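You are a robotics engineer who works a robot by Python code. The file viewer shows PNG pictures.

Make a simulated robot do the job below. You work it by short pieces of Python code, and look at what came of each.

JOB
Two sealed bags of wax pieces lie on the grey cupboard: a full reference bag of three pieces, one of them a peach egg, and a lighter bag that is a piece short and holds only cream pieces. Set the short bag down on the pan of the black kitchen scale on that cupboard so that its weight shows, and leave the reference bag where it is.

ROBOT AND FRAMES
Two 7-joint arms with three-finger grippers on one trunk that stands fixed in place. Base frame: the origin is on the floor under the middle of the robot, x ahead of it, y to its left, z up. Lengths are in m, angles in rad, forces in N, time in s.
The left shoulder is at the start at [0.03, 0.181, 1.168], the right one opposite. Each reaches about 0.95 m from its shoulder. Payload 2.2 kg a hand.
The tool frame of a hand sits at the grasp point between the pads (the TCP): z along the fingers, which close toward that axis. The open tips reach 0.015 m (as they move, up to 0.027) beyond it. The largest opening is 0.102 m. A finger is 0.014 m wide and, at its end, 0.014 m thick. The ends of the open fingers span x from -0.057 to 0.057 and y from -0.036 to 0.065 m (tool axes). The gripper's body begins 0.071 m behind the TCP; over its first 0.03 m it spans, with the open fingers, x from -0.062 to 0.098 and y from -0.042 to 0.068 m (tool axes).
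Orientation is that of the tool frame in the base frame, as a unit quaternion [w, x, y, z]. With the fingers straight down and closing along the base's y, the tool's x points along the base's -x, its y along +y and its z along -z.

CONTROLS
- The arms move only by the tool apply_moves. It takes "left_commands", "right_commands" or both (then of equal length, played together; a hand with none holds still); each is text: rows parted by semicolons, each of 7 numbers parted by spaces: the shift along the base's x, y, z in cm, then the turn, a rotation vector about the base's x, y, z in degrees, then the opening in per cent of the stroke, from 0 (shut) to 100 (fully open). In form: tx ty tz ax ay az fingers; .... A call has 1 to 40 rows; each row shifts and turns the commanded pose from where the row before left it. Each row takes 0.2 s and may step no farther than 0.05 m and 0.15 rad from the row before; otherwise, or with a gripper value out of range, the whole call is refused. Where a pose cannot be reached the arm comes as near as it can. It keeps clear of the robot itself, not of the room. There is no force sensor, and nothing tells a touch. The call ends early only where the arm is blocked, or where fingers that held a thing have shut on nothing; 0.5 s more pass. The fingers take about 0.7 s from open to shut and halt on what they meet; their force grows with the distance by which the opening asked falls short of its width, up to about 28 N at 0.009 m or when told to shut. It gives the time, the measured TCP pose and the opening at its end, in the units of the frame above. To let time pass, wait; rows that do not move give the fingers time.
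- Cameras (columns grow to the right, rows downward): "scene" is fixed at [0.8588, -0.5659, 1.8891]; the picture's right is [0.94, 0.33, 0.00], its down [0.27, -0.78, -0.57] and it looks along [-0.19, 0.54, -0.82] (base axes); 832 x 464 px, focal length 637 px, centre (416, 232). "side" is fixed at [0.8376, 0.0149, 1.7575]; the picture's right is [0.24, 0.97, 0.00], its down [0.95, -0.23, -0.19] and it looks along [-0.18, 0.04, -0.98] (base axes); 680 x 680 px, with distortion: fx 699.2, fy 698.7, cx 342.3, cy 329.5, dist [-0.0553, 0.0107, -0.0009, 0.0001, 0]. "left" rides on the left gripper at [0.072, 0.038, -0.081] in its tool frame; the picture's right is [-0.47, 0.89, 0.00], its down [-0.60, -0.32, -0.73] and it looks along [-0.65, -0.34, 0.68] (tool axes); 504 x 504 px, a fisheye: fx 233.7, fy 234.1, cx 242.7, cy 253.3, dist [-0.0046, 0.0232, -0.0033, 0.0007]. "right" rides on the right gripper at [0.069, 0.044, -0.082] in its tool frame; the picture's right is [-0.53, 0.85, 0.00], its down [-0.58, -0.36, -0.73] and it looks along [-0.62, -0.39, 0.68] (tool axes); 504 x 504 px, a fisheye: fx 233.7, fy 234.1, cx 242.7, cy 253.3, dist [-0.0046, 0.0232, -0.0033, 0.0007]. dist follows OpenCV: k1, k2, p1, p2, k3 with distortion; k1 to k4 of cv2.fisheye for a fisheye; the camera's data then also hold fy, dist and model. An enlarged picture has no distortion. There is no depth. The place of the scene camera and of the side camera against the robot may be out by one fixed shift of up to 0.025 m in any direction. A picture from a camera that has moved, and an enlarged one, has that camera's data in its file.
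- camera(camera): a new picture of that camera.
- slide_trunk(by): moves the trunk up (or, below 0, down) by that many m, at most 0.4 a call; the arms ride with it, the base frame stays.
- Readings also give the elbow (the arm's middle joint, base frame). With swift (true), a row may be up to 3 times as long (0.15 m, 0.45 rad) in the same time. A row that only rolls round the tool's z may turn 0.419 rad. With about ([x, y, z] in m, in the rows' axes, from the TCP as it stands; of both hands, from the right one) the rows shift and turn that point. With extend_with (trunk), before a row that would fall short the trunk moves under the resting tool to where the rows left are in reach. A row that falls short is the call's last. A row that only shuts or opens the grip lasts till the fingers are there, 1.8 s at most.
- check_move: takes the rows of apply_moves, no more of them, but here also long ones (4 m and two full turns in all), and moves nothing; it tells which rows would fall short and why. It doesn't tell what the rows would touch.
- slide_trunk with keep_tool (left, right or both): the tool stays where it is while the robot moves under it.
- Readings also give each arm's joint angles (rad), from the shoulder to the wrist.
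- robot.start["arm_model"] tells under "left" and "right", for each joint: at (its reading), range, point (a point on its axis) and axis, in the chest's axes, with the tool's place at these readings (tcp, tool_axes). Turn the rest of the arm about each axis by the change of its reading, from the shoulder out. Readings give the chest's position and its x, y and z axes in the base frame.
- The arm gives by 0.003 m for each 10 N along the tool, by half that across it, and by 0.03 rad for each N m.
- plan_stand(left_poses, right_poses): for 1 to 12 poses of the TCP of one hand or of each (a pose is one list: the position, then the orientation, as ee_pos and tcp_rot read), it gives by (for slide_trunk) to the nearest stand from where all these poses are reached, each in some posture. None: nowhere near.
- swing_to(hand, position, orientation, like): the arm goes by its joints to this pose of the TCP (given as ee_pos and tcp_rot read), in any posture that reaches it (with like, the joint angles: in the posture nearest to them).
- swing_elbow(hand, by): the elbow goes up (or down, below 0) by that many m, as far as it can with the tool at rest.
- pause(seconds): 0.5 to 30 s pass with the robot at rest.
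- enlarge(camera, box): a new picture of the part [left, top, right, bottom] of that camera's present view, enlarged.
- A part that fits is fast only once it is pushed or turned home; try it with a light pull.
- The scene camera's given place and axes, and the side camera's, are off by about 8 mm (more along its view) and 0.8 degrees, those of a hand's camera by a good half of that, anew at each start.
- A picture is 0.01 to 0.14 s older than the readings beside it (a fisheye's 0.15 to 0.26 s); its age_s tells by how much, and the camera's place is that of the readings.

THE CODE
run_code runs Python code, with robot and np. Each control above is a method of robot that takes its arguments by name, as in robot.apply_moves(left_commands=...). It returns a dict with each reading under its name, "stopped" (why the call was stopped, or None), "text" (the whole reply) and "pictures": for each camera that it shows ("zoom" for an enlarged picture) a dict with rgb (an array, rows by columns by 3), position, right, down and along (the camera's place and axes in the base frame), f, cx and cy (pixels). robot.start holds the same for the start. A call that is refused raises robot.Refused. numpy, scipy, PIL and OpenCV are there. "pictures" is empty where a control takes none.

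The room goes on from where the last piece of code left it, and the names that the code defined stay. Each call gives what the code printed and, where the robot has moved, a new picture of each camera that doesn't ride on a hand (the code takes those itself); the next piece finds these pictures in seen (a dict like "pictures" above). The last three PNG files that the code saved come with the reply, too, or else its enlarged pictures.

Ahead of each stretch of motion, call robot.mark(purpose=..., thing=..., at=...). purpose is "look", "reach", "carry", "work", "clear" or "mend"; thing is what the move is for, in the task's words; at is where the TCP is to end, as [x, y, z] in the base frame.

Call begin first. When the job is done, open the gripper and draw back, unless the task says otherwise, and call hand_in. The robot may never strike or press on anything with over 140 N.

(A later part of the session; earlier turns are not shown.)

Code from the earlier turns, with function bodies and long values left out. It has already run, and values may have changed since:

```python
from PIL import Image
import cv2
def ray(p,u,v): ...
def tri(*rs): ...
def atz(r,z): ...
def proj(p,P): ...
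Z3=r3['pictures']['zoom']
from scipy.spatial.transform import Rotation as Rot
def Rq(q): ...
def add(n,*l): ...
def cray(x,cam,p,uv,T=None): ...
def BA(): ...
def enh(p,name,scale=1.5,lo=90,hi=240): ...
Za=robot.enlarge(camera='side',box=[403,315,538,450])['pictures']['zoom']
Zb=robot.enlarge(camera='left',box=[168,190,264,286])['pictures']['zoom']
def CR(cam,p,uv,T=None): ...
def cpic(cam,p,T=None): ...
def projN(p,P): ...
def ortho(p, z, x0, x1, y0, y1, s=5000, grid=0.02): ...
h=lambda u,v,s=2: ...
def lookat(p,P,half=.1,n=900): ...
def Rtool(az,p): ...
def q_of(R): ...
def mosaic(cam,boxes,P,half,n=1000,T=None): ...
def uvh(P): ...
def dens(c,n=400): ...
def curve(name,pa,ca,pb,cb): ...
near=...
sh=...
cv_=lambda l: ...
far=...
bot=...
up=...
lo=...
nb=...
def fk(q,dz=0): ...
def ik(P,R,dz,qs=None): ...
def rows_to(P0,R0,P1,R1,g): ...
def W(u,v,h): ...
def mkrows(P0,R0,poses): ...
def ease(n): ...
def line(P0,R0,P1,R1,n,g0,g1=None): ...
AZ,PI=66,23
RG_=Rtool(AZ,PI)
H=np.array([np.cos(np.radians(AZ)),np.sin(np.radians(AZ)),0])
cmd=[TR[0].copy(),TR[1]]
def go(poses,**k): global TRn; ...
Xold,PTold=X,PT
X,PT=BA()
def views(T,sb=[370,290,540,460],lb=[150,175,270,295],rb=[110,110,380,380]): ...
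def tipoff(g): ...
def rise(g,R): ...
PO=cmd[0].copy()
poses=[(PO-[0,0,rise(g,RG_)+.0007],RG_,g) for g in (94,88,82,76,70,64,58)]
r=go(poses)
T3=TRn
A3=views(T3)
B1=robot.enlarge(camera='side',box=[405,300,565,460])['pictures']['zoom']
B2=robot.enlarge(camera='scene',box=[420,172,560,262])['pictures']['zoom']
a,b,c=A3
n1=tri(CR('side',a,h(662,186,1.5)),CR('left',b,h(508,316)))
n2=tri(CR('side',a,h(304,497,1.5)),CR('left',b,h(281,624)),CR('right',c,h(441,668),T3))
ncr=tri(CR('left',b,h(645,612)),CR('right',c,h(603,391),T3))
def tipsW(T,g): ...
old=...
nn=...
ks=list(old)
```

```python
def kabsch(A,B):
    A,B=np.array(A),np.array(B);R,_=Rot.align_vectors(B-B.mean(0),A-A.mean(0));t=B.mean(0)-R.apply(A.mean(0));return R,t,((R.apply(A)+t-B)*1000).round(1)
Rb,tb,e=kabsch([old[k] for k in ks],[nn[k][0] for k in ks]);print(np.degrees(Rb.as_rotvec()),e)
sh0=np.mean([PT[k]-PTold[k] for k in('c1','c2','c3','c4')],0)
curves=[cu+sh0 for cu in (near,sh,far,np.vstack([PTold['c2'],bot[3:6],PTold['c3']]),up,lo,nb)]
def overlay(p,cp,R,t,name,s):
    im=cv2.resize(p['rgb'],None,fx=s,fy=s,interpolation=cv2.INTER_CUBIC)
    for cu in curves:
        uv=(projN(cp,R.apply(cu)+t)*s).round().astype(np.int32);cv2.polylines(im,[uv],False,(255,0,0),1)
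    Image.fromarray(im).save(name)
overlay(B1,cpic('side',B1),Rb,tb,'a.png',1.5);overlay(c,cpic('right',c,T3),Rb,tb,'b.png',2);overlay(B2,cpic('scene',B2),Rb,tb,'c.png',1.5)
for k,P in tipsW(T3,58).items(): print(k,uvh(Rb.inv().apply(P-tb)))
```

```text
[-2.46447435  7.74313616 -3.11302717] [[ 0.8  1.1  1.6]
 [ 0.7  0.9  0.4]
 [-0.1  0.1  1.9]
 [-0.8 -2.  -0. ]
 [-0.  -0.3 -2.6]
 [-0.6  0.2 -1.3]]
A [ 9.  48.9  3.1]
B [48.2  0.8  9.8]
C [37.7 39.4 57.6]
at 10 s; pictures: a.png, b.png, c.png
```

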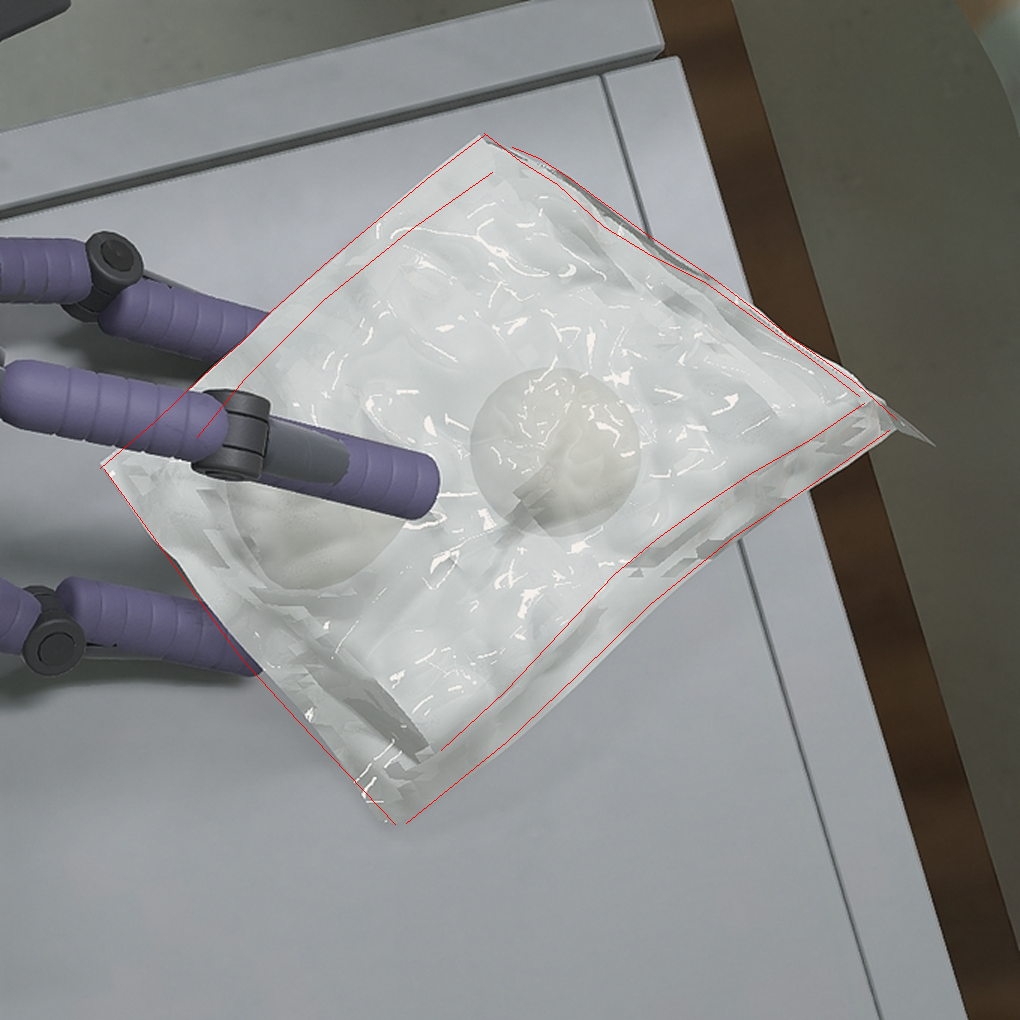

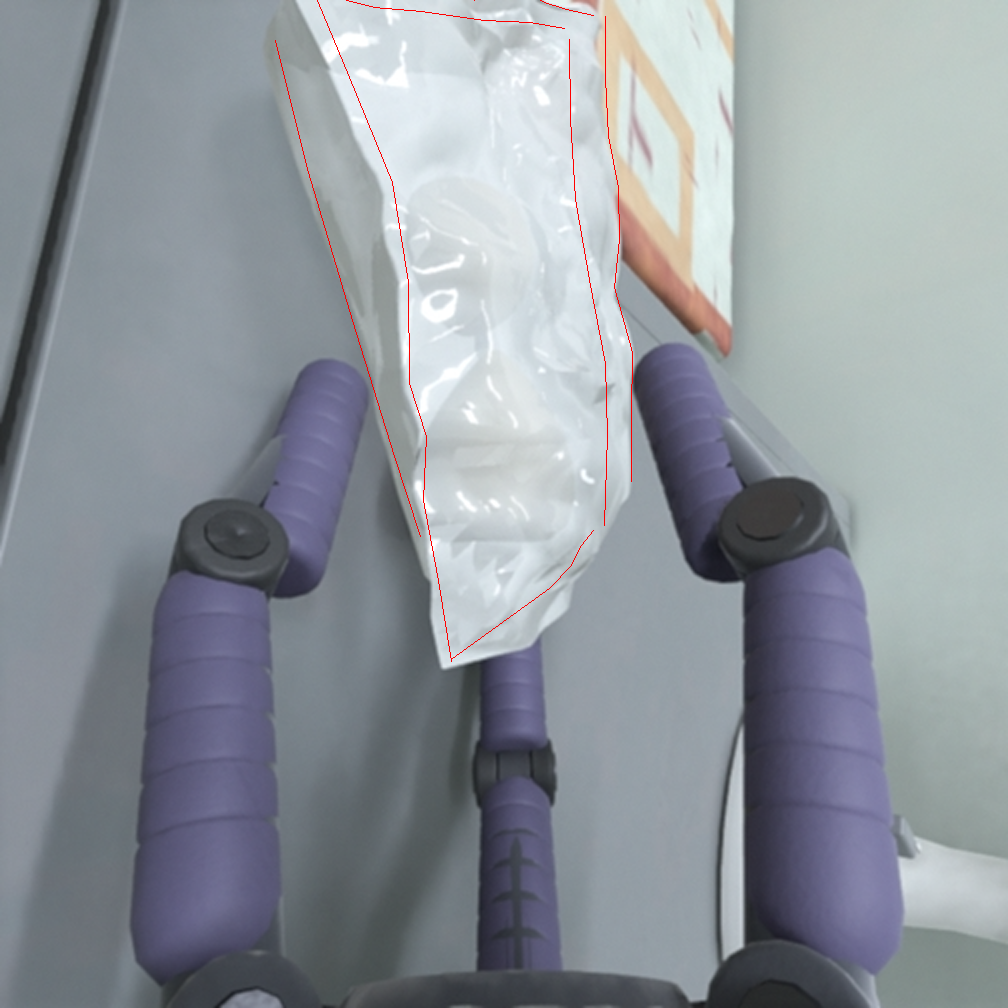

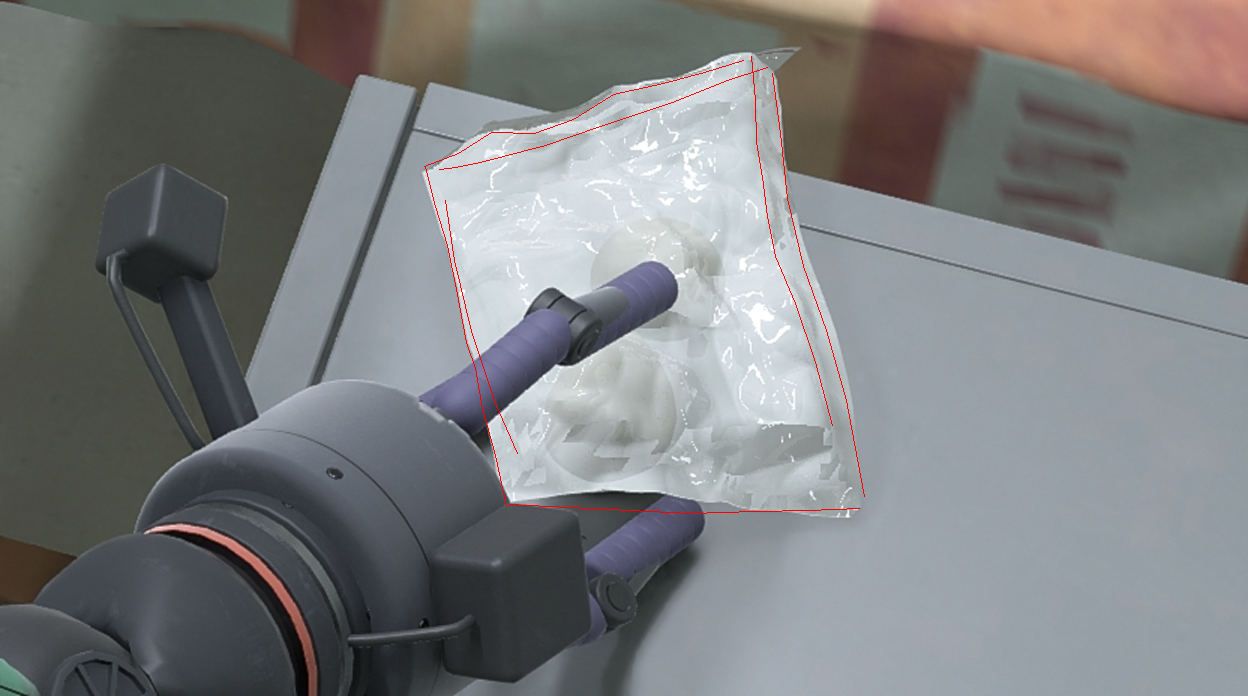

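```python
M0=cmd[0]+cmd[1].apply(tipoff(58))
def pose_at(M,az,p,g):
    R=Rtool(az,p);return (np.array(M)-R.apply(tipoff(g)),R,g)
poses=[pose_at(M0+H*.004*s,AZ,23+8*s,g) for s,g in zip((.2,.5,.8,1,1,1),(54,49,44,39,34,30))]
r=go(poses);T4=TRn
A4=views(T4,sb=[380,285,560,465],lb=[160,175,280,295],rb=[100,80,390,370])
```

```text
time: 12.1
left_ee_pos: [0.6016, 0.3645, 1.0665]
left_tcp_rot: [0.001, 0.0, 1.0, 0.001]
left_grip_width: 0.1001
left_joint angles: [0.232, 0.653, -0.003, 1.306, -0.374, 1.133, -0.082]
left_elbow: [0.2814, 0.3336, 1.4051]
right_ee_pos: [0.7547, 0.1858, 0.8491]
right_tcp_rot: [0.102, 0.179, 0.851, 0.482]
right_grip_width: 0.0288
right_joint angles: [-0.171, 1.616, 0.028, 0.634, 1.035, 0.607, -0.291]
right_elbow: [0.3967, -0.0997, 1.1343]
right joints allow a turn about the tool's z of: [3.316, -2.967]
trunk travel left (down, up): [-0.252, 0.288]
chest position: [-0.0032, -0.007, 1.1673]
chest axes: [[1.0, 0.0, 0.003], [0.0, 1.0, 0.0059], [-0.003, -0.0059, 1.0]]
stopped None err mm [ 1.1  0.9 -0.9] deg [ 0.04 -0.08  0.21]
at 12 s; pictures: scene, side, a.png, b.png, c.png
```

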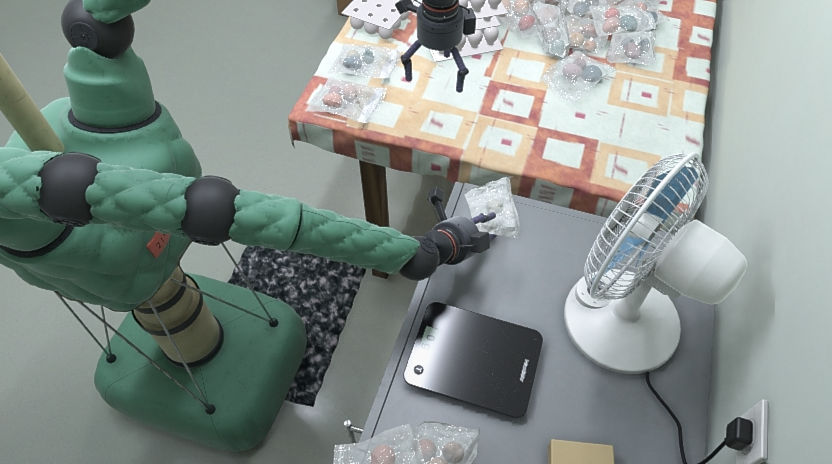

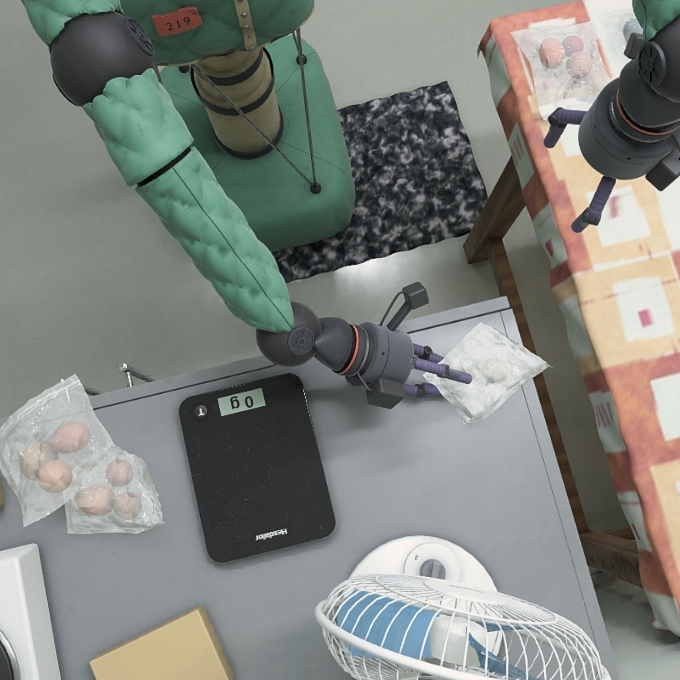

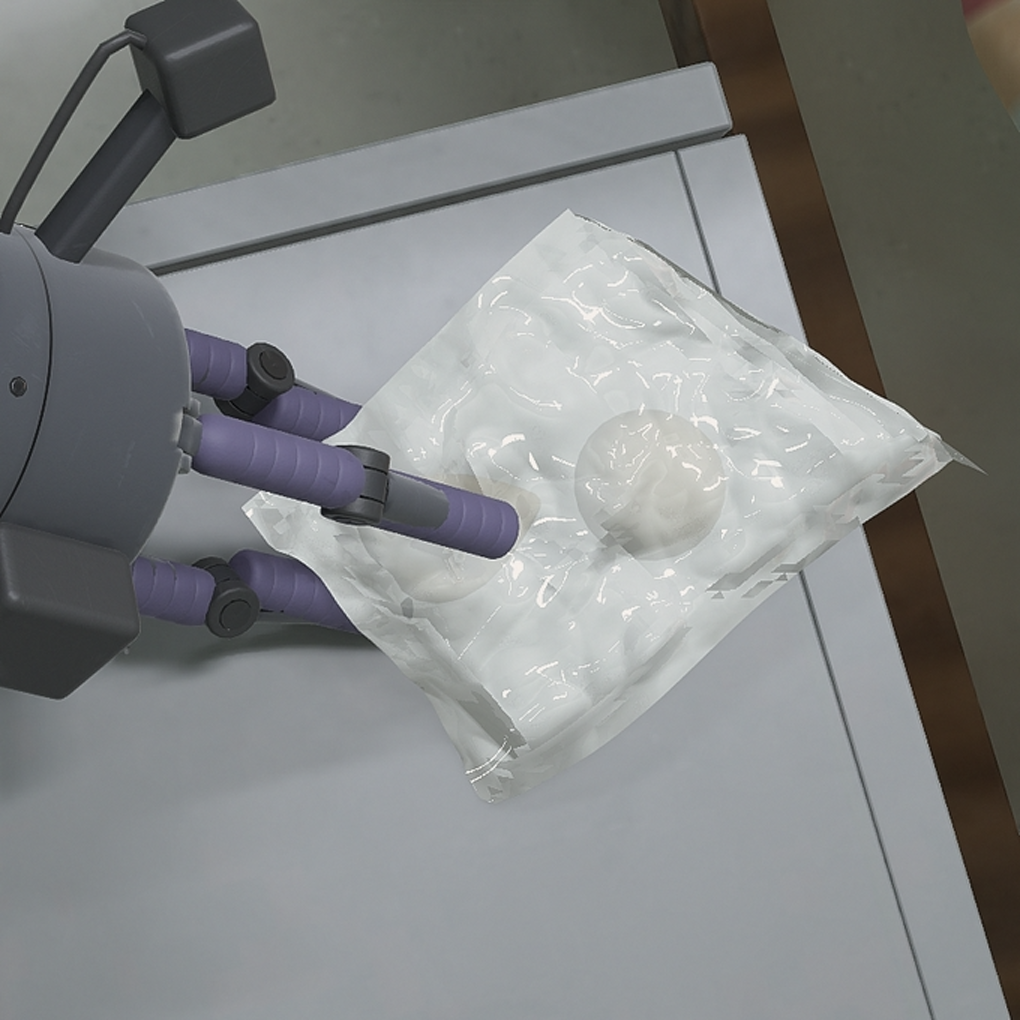

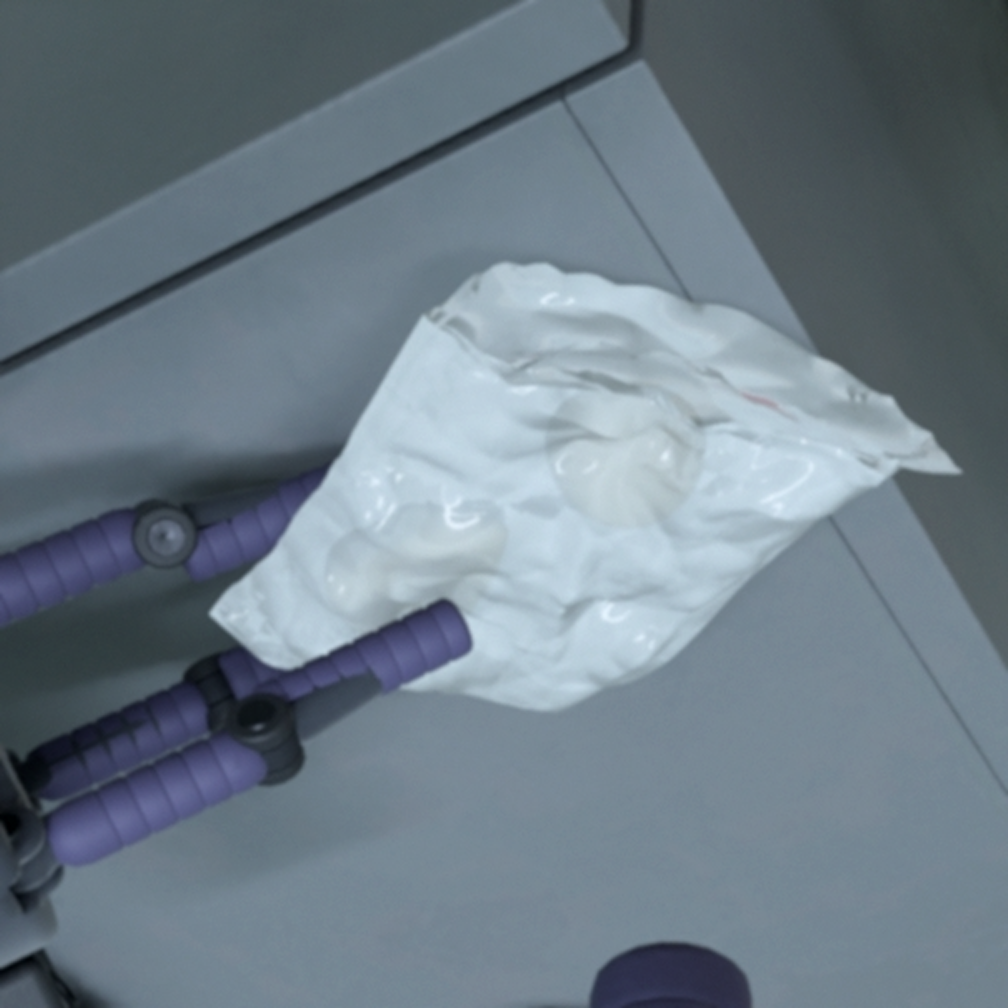

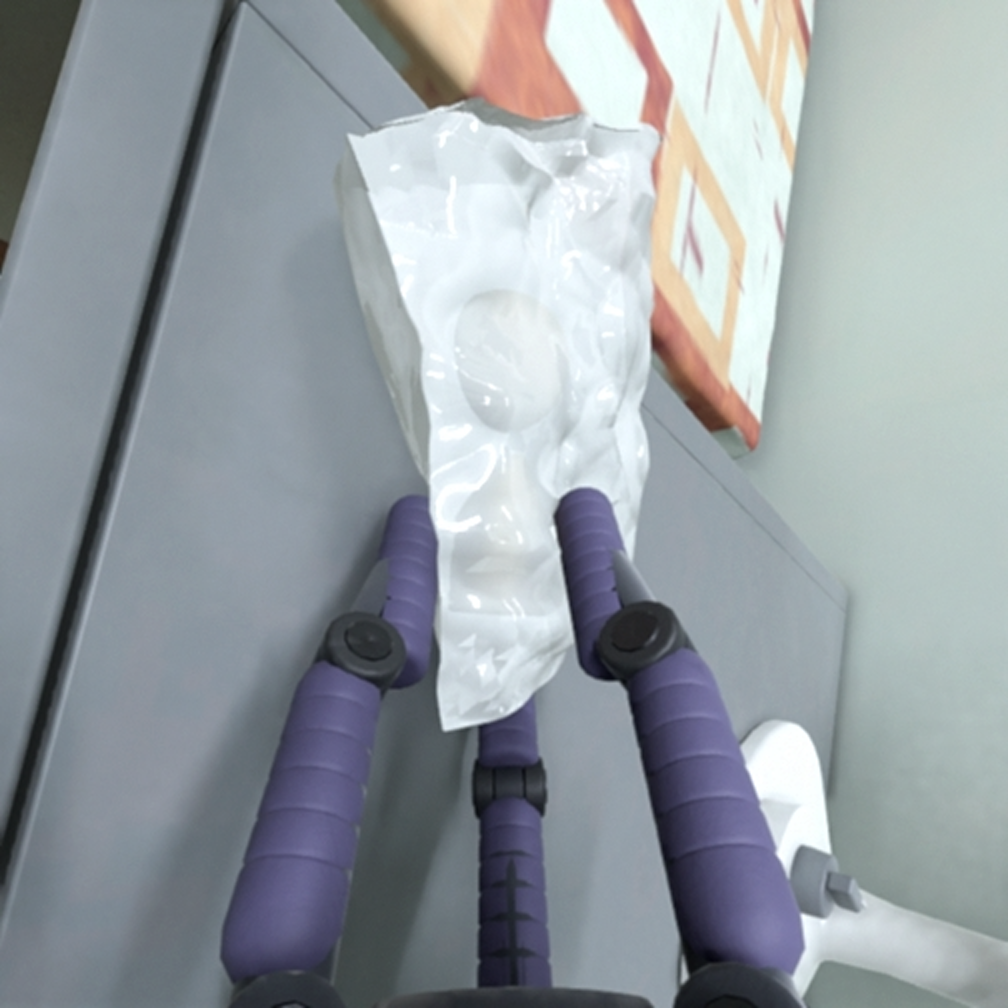

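```python
r=go([(cmd[0],cmd[1],g) for g in (22,14)]);T5=TRn
A5=views(T5,sb=[380,285,560,465],lb=[160,175,280,295],rb=[100,80,390,370])
```

```text
time: 13.4
left_ee_pos: [0.6018, 0.3646, 1.0664]
left_tcp_rot: [0.001, 0.0, 1.0, 0.001]
left_grip_width: 0.1001
left_joint angles: [0.232, 0.653, -0.003, 1.306, -0.374, 1.133, -0.082]
left_elbow: [0.2814, 0.3336, 1.4051]
right_ee_pos: [0.7547, 0.186, 0.8501]
right_tcp_rot: [0.101, 0.18, 0.85, 0.485]
right_grip_width: 0.013
right_joint angles: [-0.169, 1.618, 0.031, 0.632, 1.044, 0.607, -0.302]
right_elbow: [0.3952, -0.1004, 1.1306]
right joints allow a turn about the tool's z of: [3.316, -2.967]
trunk travel left (down, up): [-0.252, 0.288]
chest position: [-0.0029, -0.007, 1.1673]
chest axes: [[1.0, 0.0, 0.0027], [0.0, 1.0, 0.0058], [-0.0027, -0.0058, 1.0]]
stopped None err mm [1.1 1.1 0.1] deg [ 0.42 -0.    0.18]
at 14 s; pictures: scene, side, a.png, b.png, c.png
```

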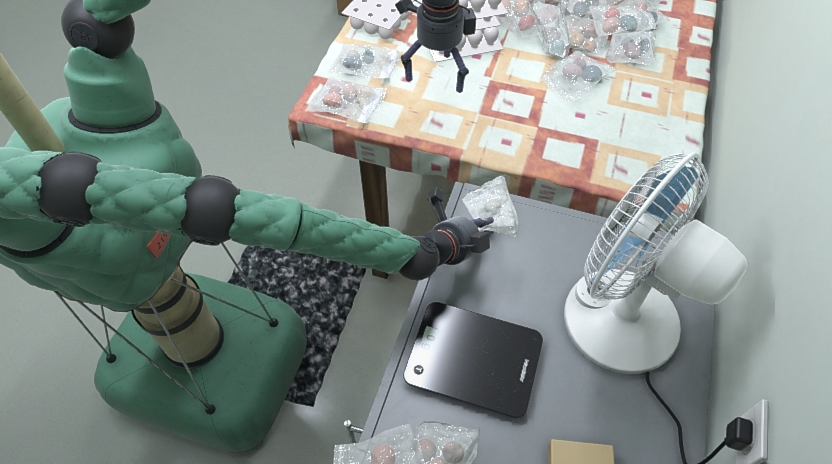

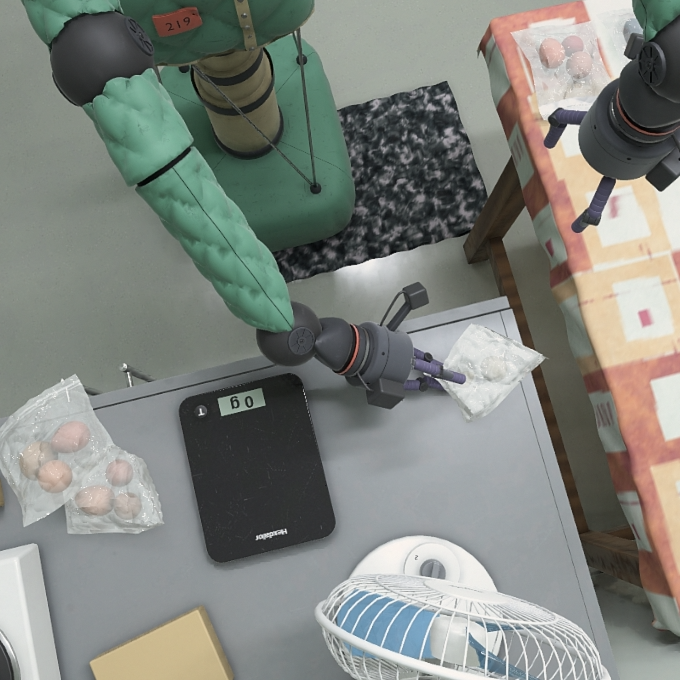

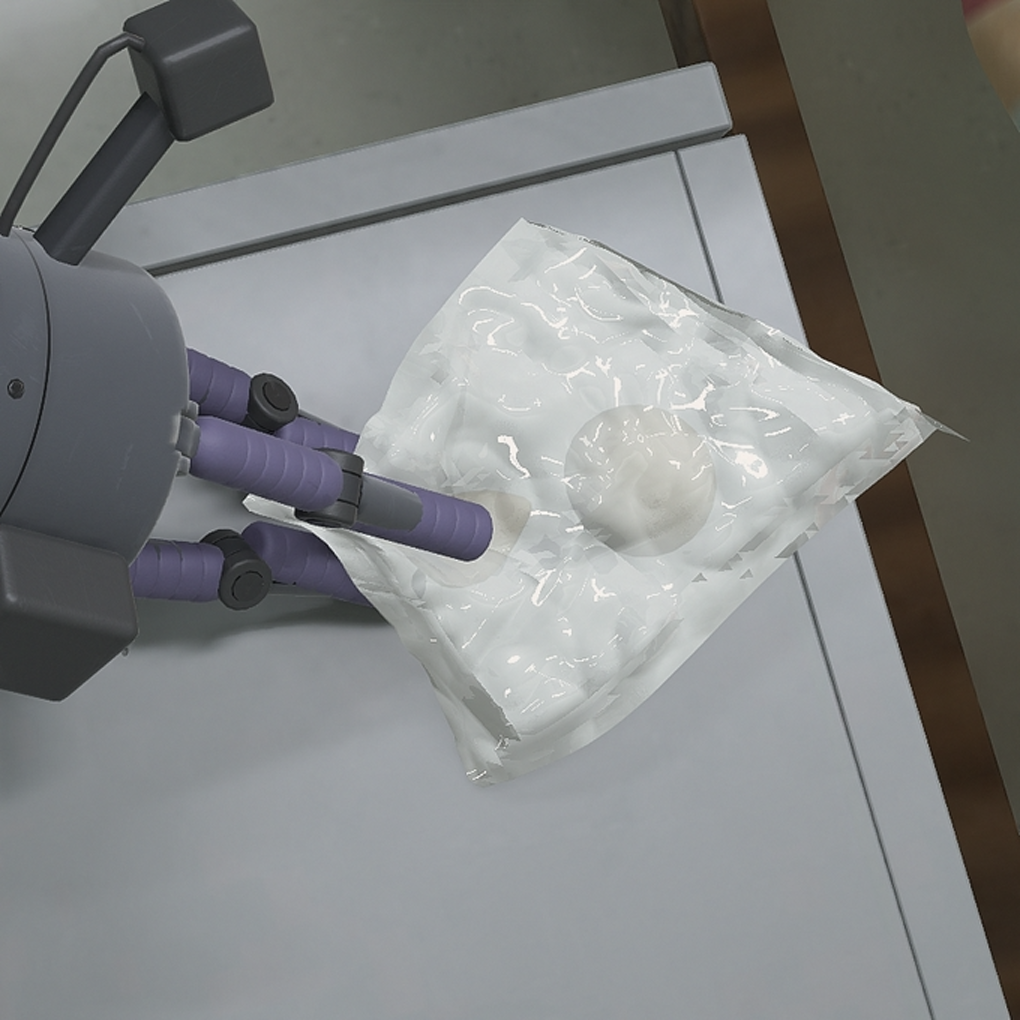

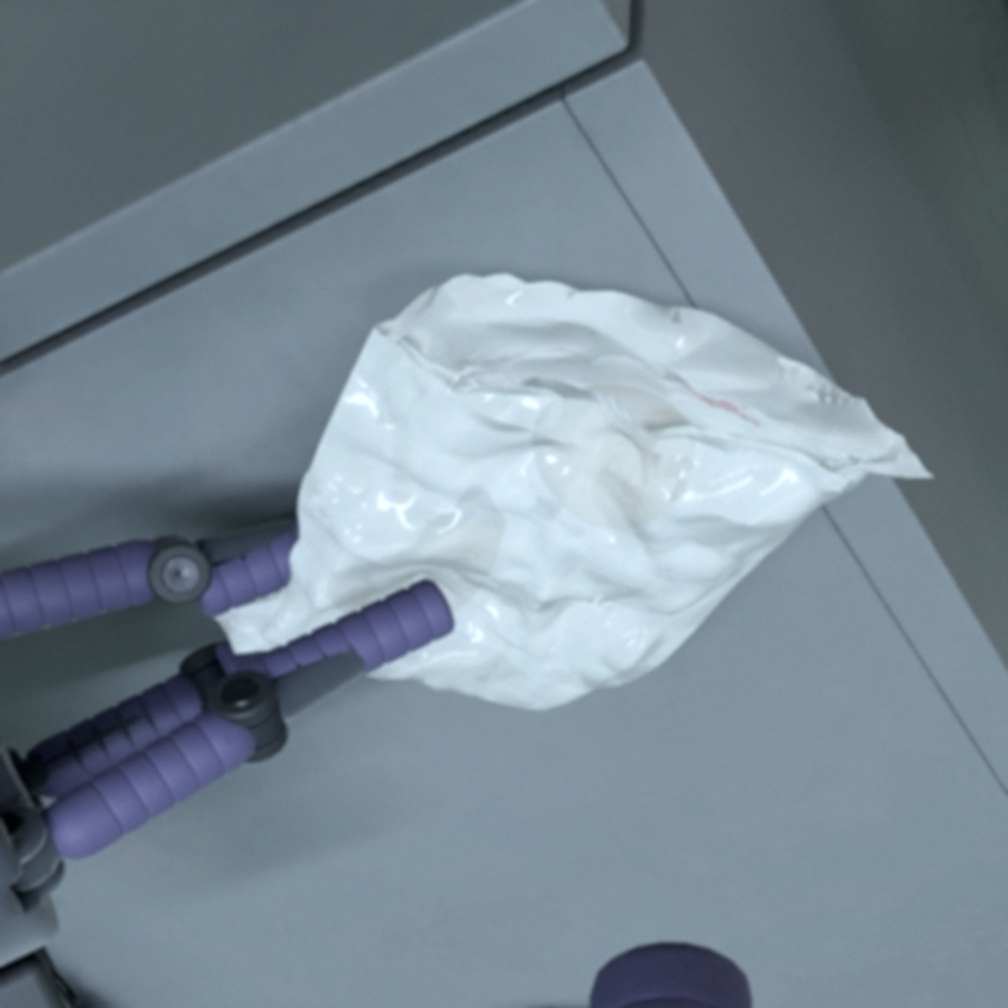

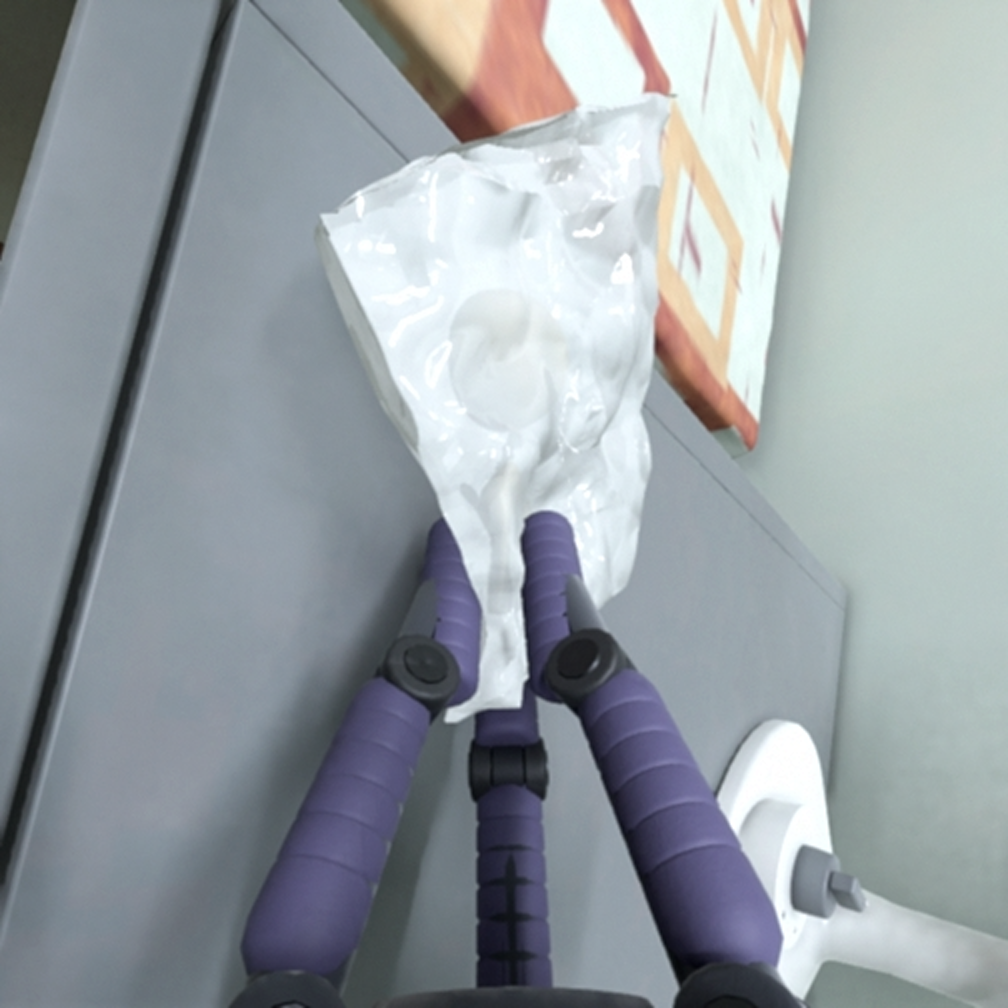

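```python
robot.mark(purpose='carry',thing='short bag',at=[.778,-.103,.868])
P0=cmd[0].copy();R0=cmd[1]
P1=np.array([.752,.11,.93]);poses=[]
for s in ease(8):
    poses.append((P0+np.r_[(P1-P0)[:2]*s**2,(P1-P0)[2]*(1-(1-s)**1.5)],Rtool(66-9*s**2,31-3*s),14))
r=go(poses);T6=TRn
A6=views(T6,sb=[320,290,520,490],lb=[120,200,270,350],rb=[100,80,390,370])
```

```text
time: 17.4
left_ee_pos: [0.6019, 0.3646, 1.0664]
left_tcp_rot: [0.001, 0.0, 1.0, 0.001]
left_grip_width: 0.1001
left_joint angles: [0.234, 0.653, -0.005, 1.306, -0.374, 1.133, -0.082]
left_elbow: [0.2814, 0.3336, 1.4051]
right_ee_pos: [0.7529, 0.1103, 0.9295]
right_tcp_rot: [0.146, 0.241, 0.822, 0.495]
right_grip_width: 0.013
right_joint angles: [-0.12, 1.145, 0.307, 0.956, 1.426, 0.497, -0.651]
right_elbow: [0.3893, -0.1626, 1.2409]
right joints allow a turn about the tool's z of: [3.665, -2.793]
trunk travel left (down, up): [-0.252, 0.288]
chest position: [-0.0028, -0.0072, 1.1673]
chest axes: [[1.0, 0.0, 0.0027], [0.0, 1.0, 0.006], [-0.0027, -0.006, 1.0]]
stopped None err mm [ 0.9  0.3 -0.5] deg [ 0.07 -0.14  0.27]
at 18 s; pictures: scene, side, a.png, b.png, c.png
```

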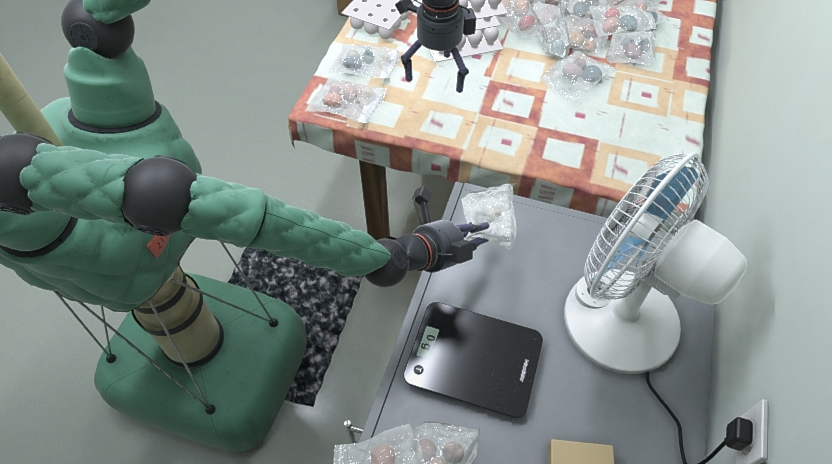

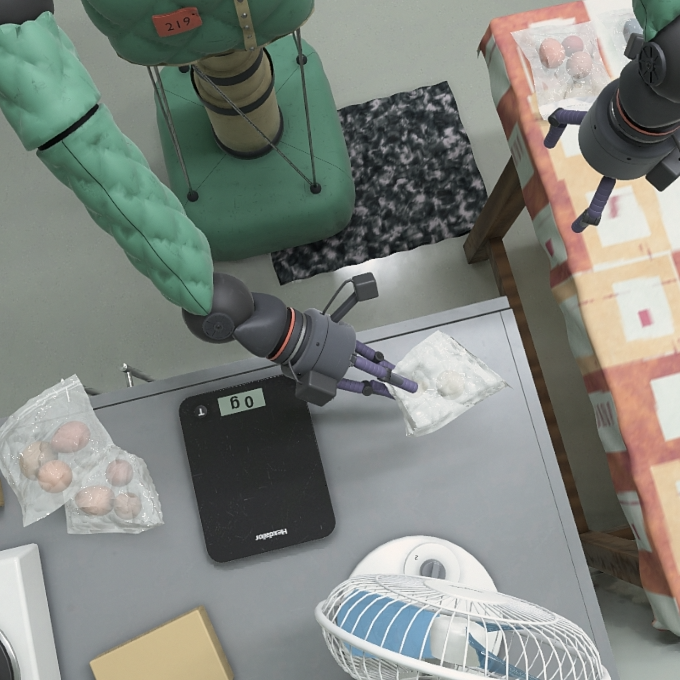

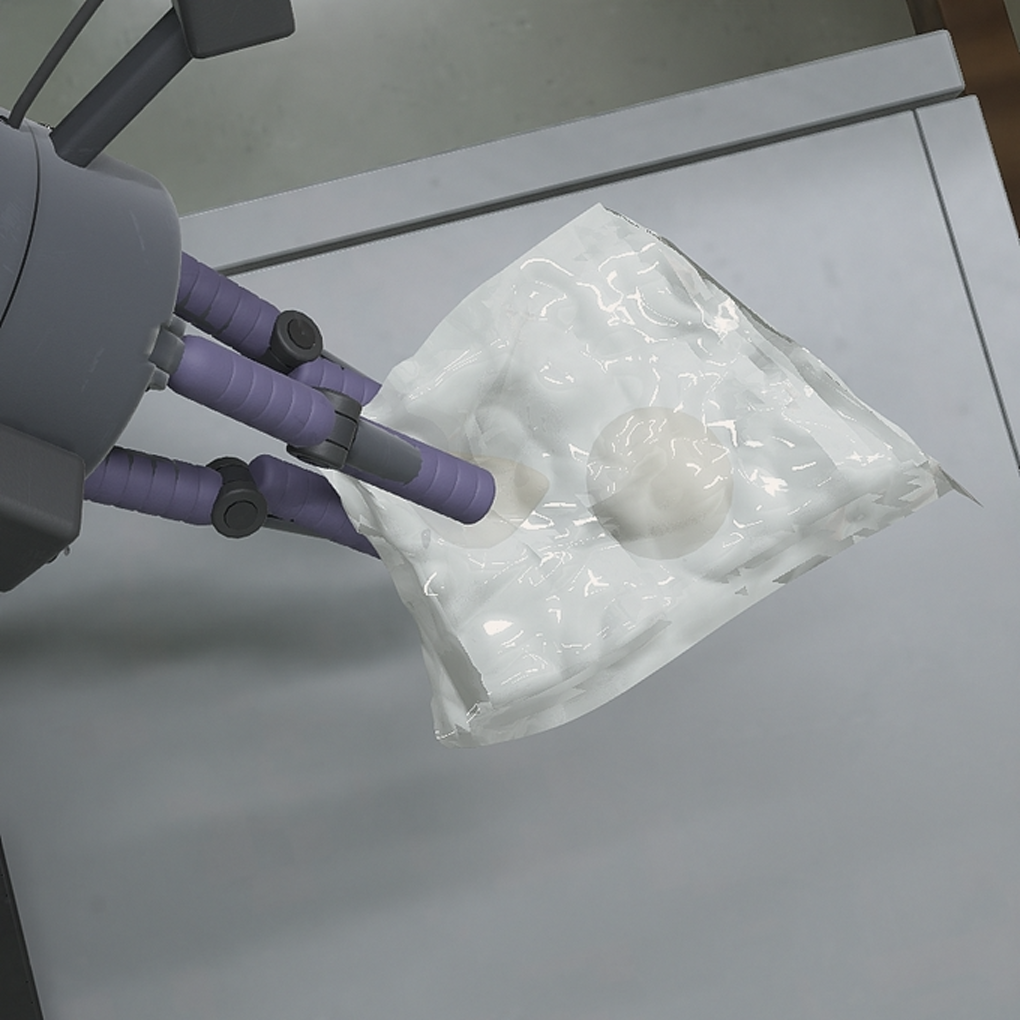

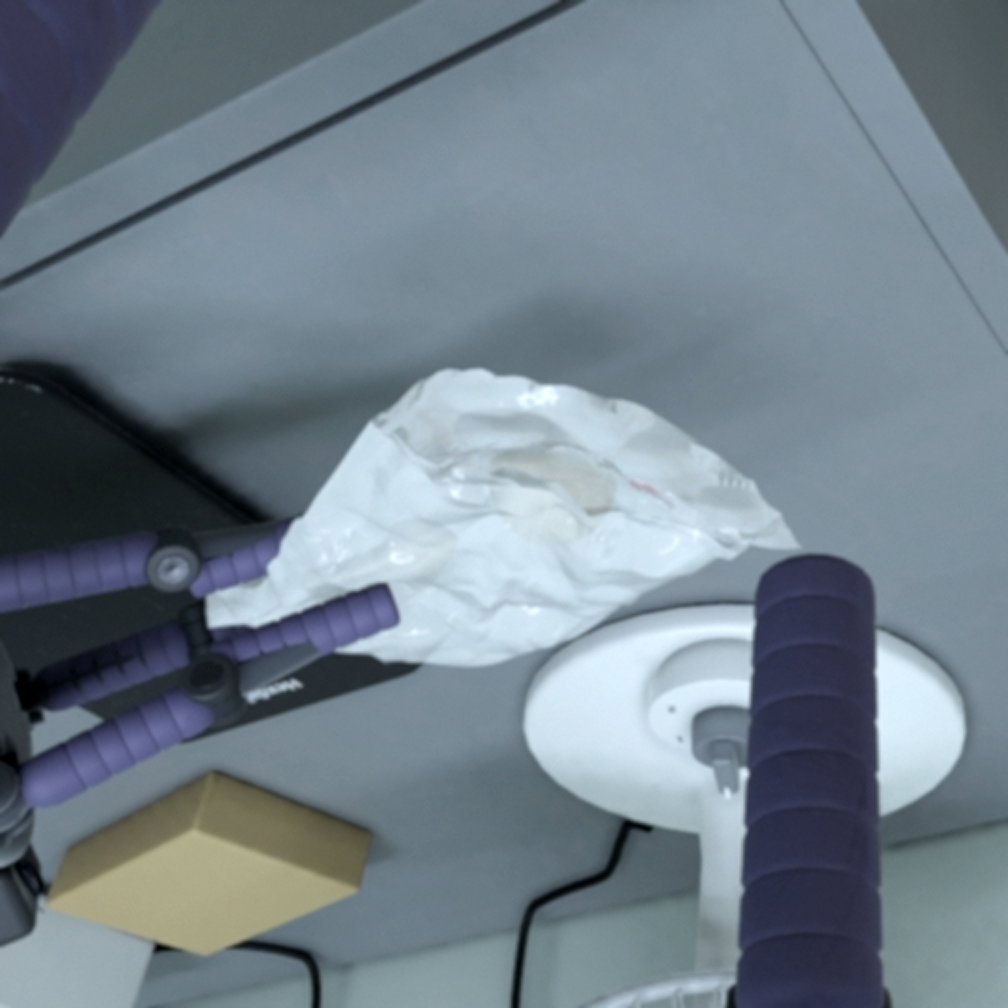

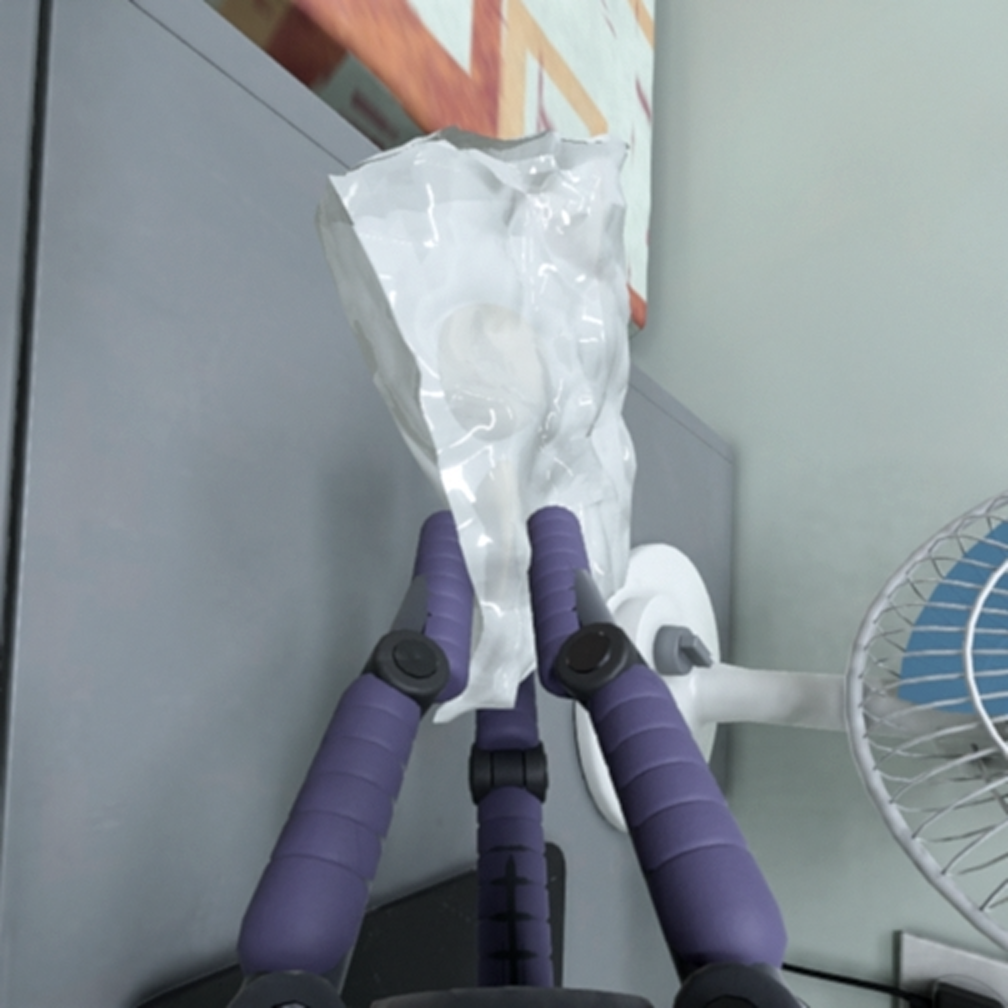

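```python
a,b,c=A6
cur=dict(c1=tri(CR('side',a,h(601,203,1.5)),CR('left',b,h(371,422)),CR('right',c,h(330,176),T6)),
 c4=tri(CR('side',a,h(981,508,1.5)),CR('left',b,h(800,547))),
 c3=tri(CR('side',a,h(445,744,1.5)),CR('scene',seen['scene'],(511,248))),
 p2=tri(CR('side',a,h(660,483,1.5)),CR('right',c,h(490,370),T6)),
 c2=tri(CR('left',b,h(203,598)),CR('right',c,h(434,722),T6)))
RP=Rtool(20,25);MP=np.array([.794,-.101,.8505]);PP=pose_at(MP,20,25,14)[0];print('TCP',PP)
pl={}
for k,(P,e) in cur.items():
    pl[k]=PP+RP.apply(T6[1].inv().apply(P-T6[0]));print(k,P,e,'->',pl[k].round(3))
print('centre',np.mean([pl[k] for k in('c1','c2','c3','c4')],0))
```

```text
TCP [ 0.78025176 -0.10600395  0.86504599]
c1 [0.7067 0.1818 0.9286] [0.001, 0.0003, 0.001] -> [ 0.787 -0.021  0.866]
c4 [0.7987 0.2502 0.9312] [0.0003, 0.0003] -> [ 0.901 -0.023  0.874]
c3 [0.8216 0.1148 0.9116] [0.0001, 0.0001] -> [ 0.838 -0.144  0.849]
p2 [0.7731 0.1821 0.9045] [0.0005, 0.0005] -> [ 0.841 -0.061  0.844]
c2 [0.7404 0.0879 0.9278] [0.0036, 0.0036] -> [ 0.757 -0.116  0.862]
centre [ 0.82080813 -0.07588932  0.86278272]
at 18 s; pictures: none, as the robot has not moved
```

```python
MP=np.array([.799,-.104,.8508]);PP=pose_at(MP,20,25,14)[0]
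robot.mark(purpose='carry',thing='short bag',at=[float(v) for v in PP])
P0=cmd[0].copy();n=15;poses=[]
sm=lambda t:(lambda x:x*x*(3-2*x))(np.clip(t,0,1))
for i in range(1,n+1):
    t=i/n;s=sm(t/.8);sz=sm((t-.45)/.55)
    poses.append((P0+np.r_[(PP-P0)[:2]*s,(PP-P0)[2]*sz],Rtool(57-37*s,28-3*s),14))
ck=robot.check_move(right_commands=mkrows(cmd[0],cmd[1],poses))['text'];print(ck)
if 'every row is in reach' in ck:
    r=go(poses);T7=TRn
    a=robot.enlarge(camera='side',box=[130,340,370,580])['pictures']['zoom']
    b=robot.enlarge(camera='scene',box=[340,270,600,430])['pictures']['zoom']
    c=robot.enlarge(camera='right',box=[100,80,390,370])['pictures']['zoom']
    enh(a,'a.png',1.5,0,255);enh(b,'b.png',1.5,0,255);enh(c,'c.png',2,0,255)
```

```text
every row is in reach
time: 22.3
left_ee_pos: [0.6018, 0.3646, 1.0665]
left_tcp_rot: [0.001, 0.0, 1.0, 0.001]
left_grip_width: 0.1001
left_joint angles: [0.234, 0.654, -0.005, 1.304, -0.372, 1.133, -0.084]
left_elbow: [0.2826, 0.3354, 1.4059]
right_ee_pos: [0.7858, -0.1089, 0.8646]
right_tcp_rot: [0.305, 0.483, 0.692, 0.441]
right_grip_width: 0.012
right_joint angles: [0.112, 0.906, 0.787, 0.796, 2.539, 0.436, -1.545]
right_elbow: [0.3542, -0.2337, 1.209]
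right joints allow a turn about the tool's z of: [4.538, -2.094]
trunk travel left (down, up): [-0.252, 0.288]
chest position: [-0.0029, -0.0078, 1.1674]
chest axes: [[1.0, 0.0, 0.0028], [0.0, 1.0, 0.0065], [-0.0028, -0.0065, 1.0]]
stopped None err mm [ 0.5  0.1 -0.7] deg [0.16 0.21 0.31]
at 23 s; pictures: scene, side, a.png, b.png, c.png
```

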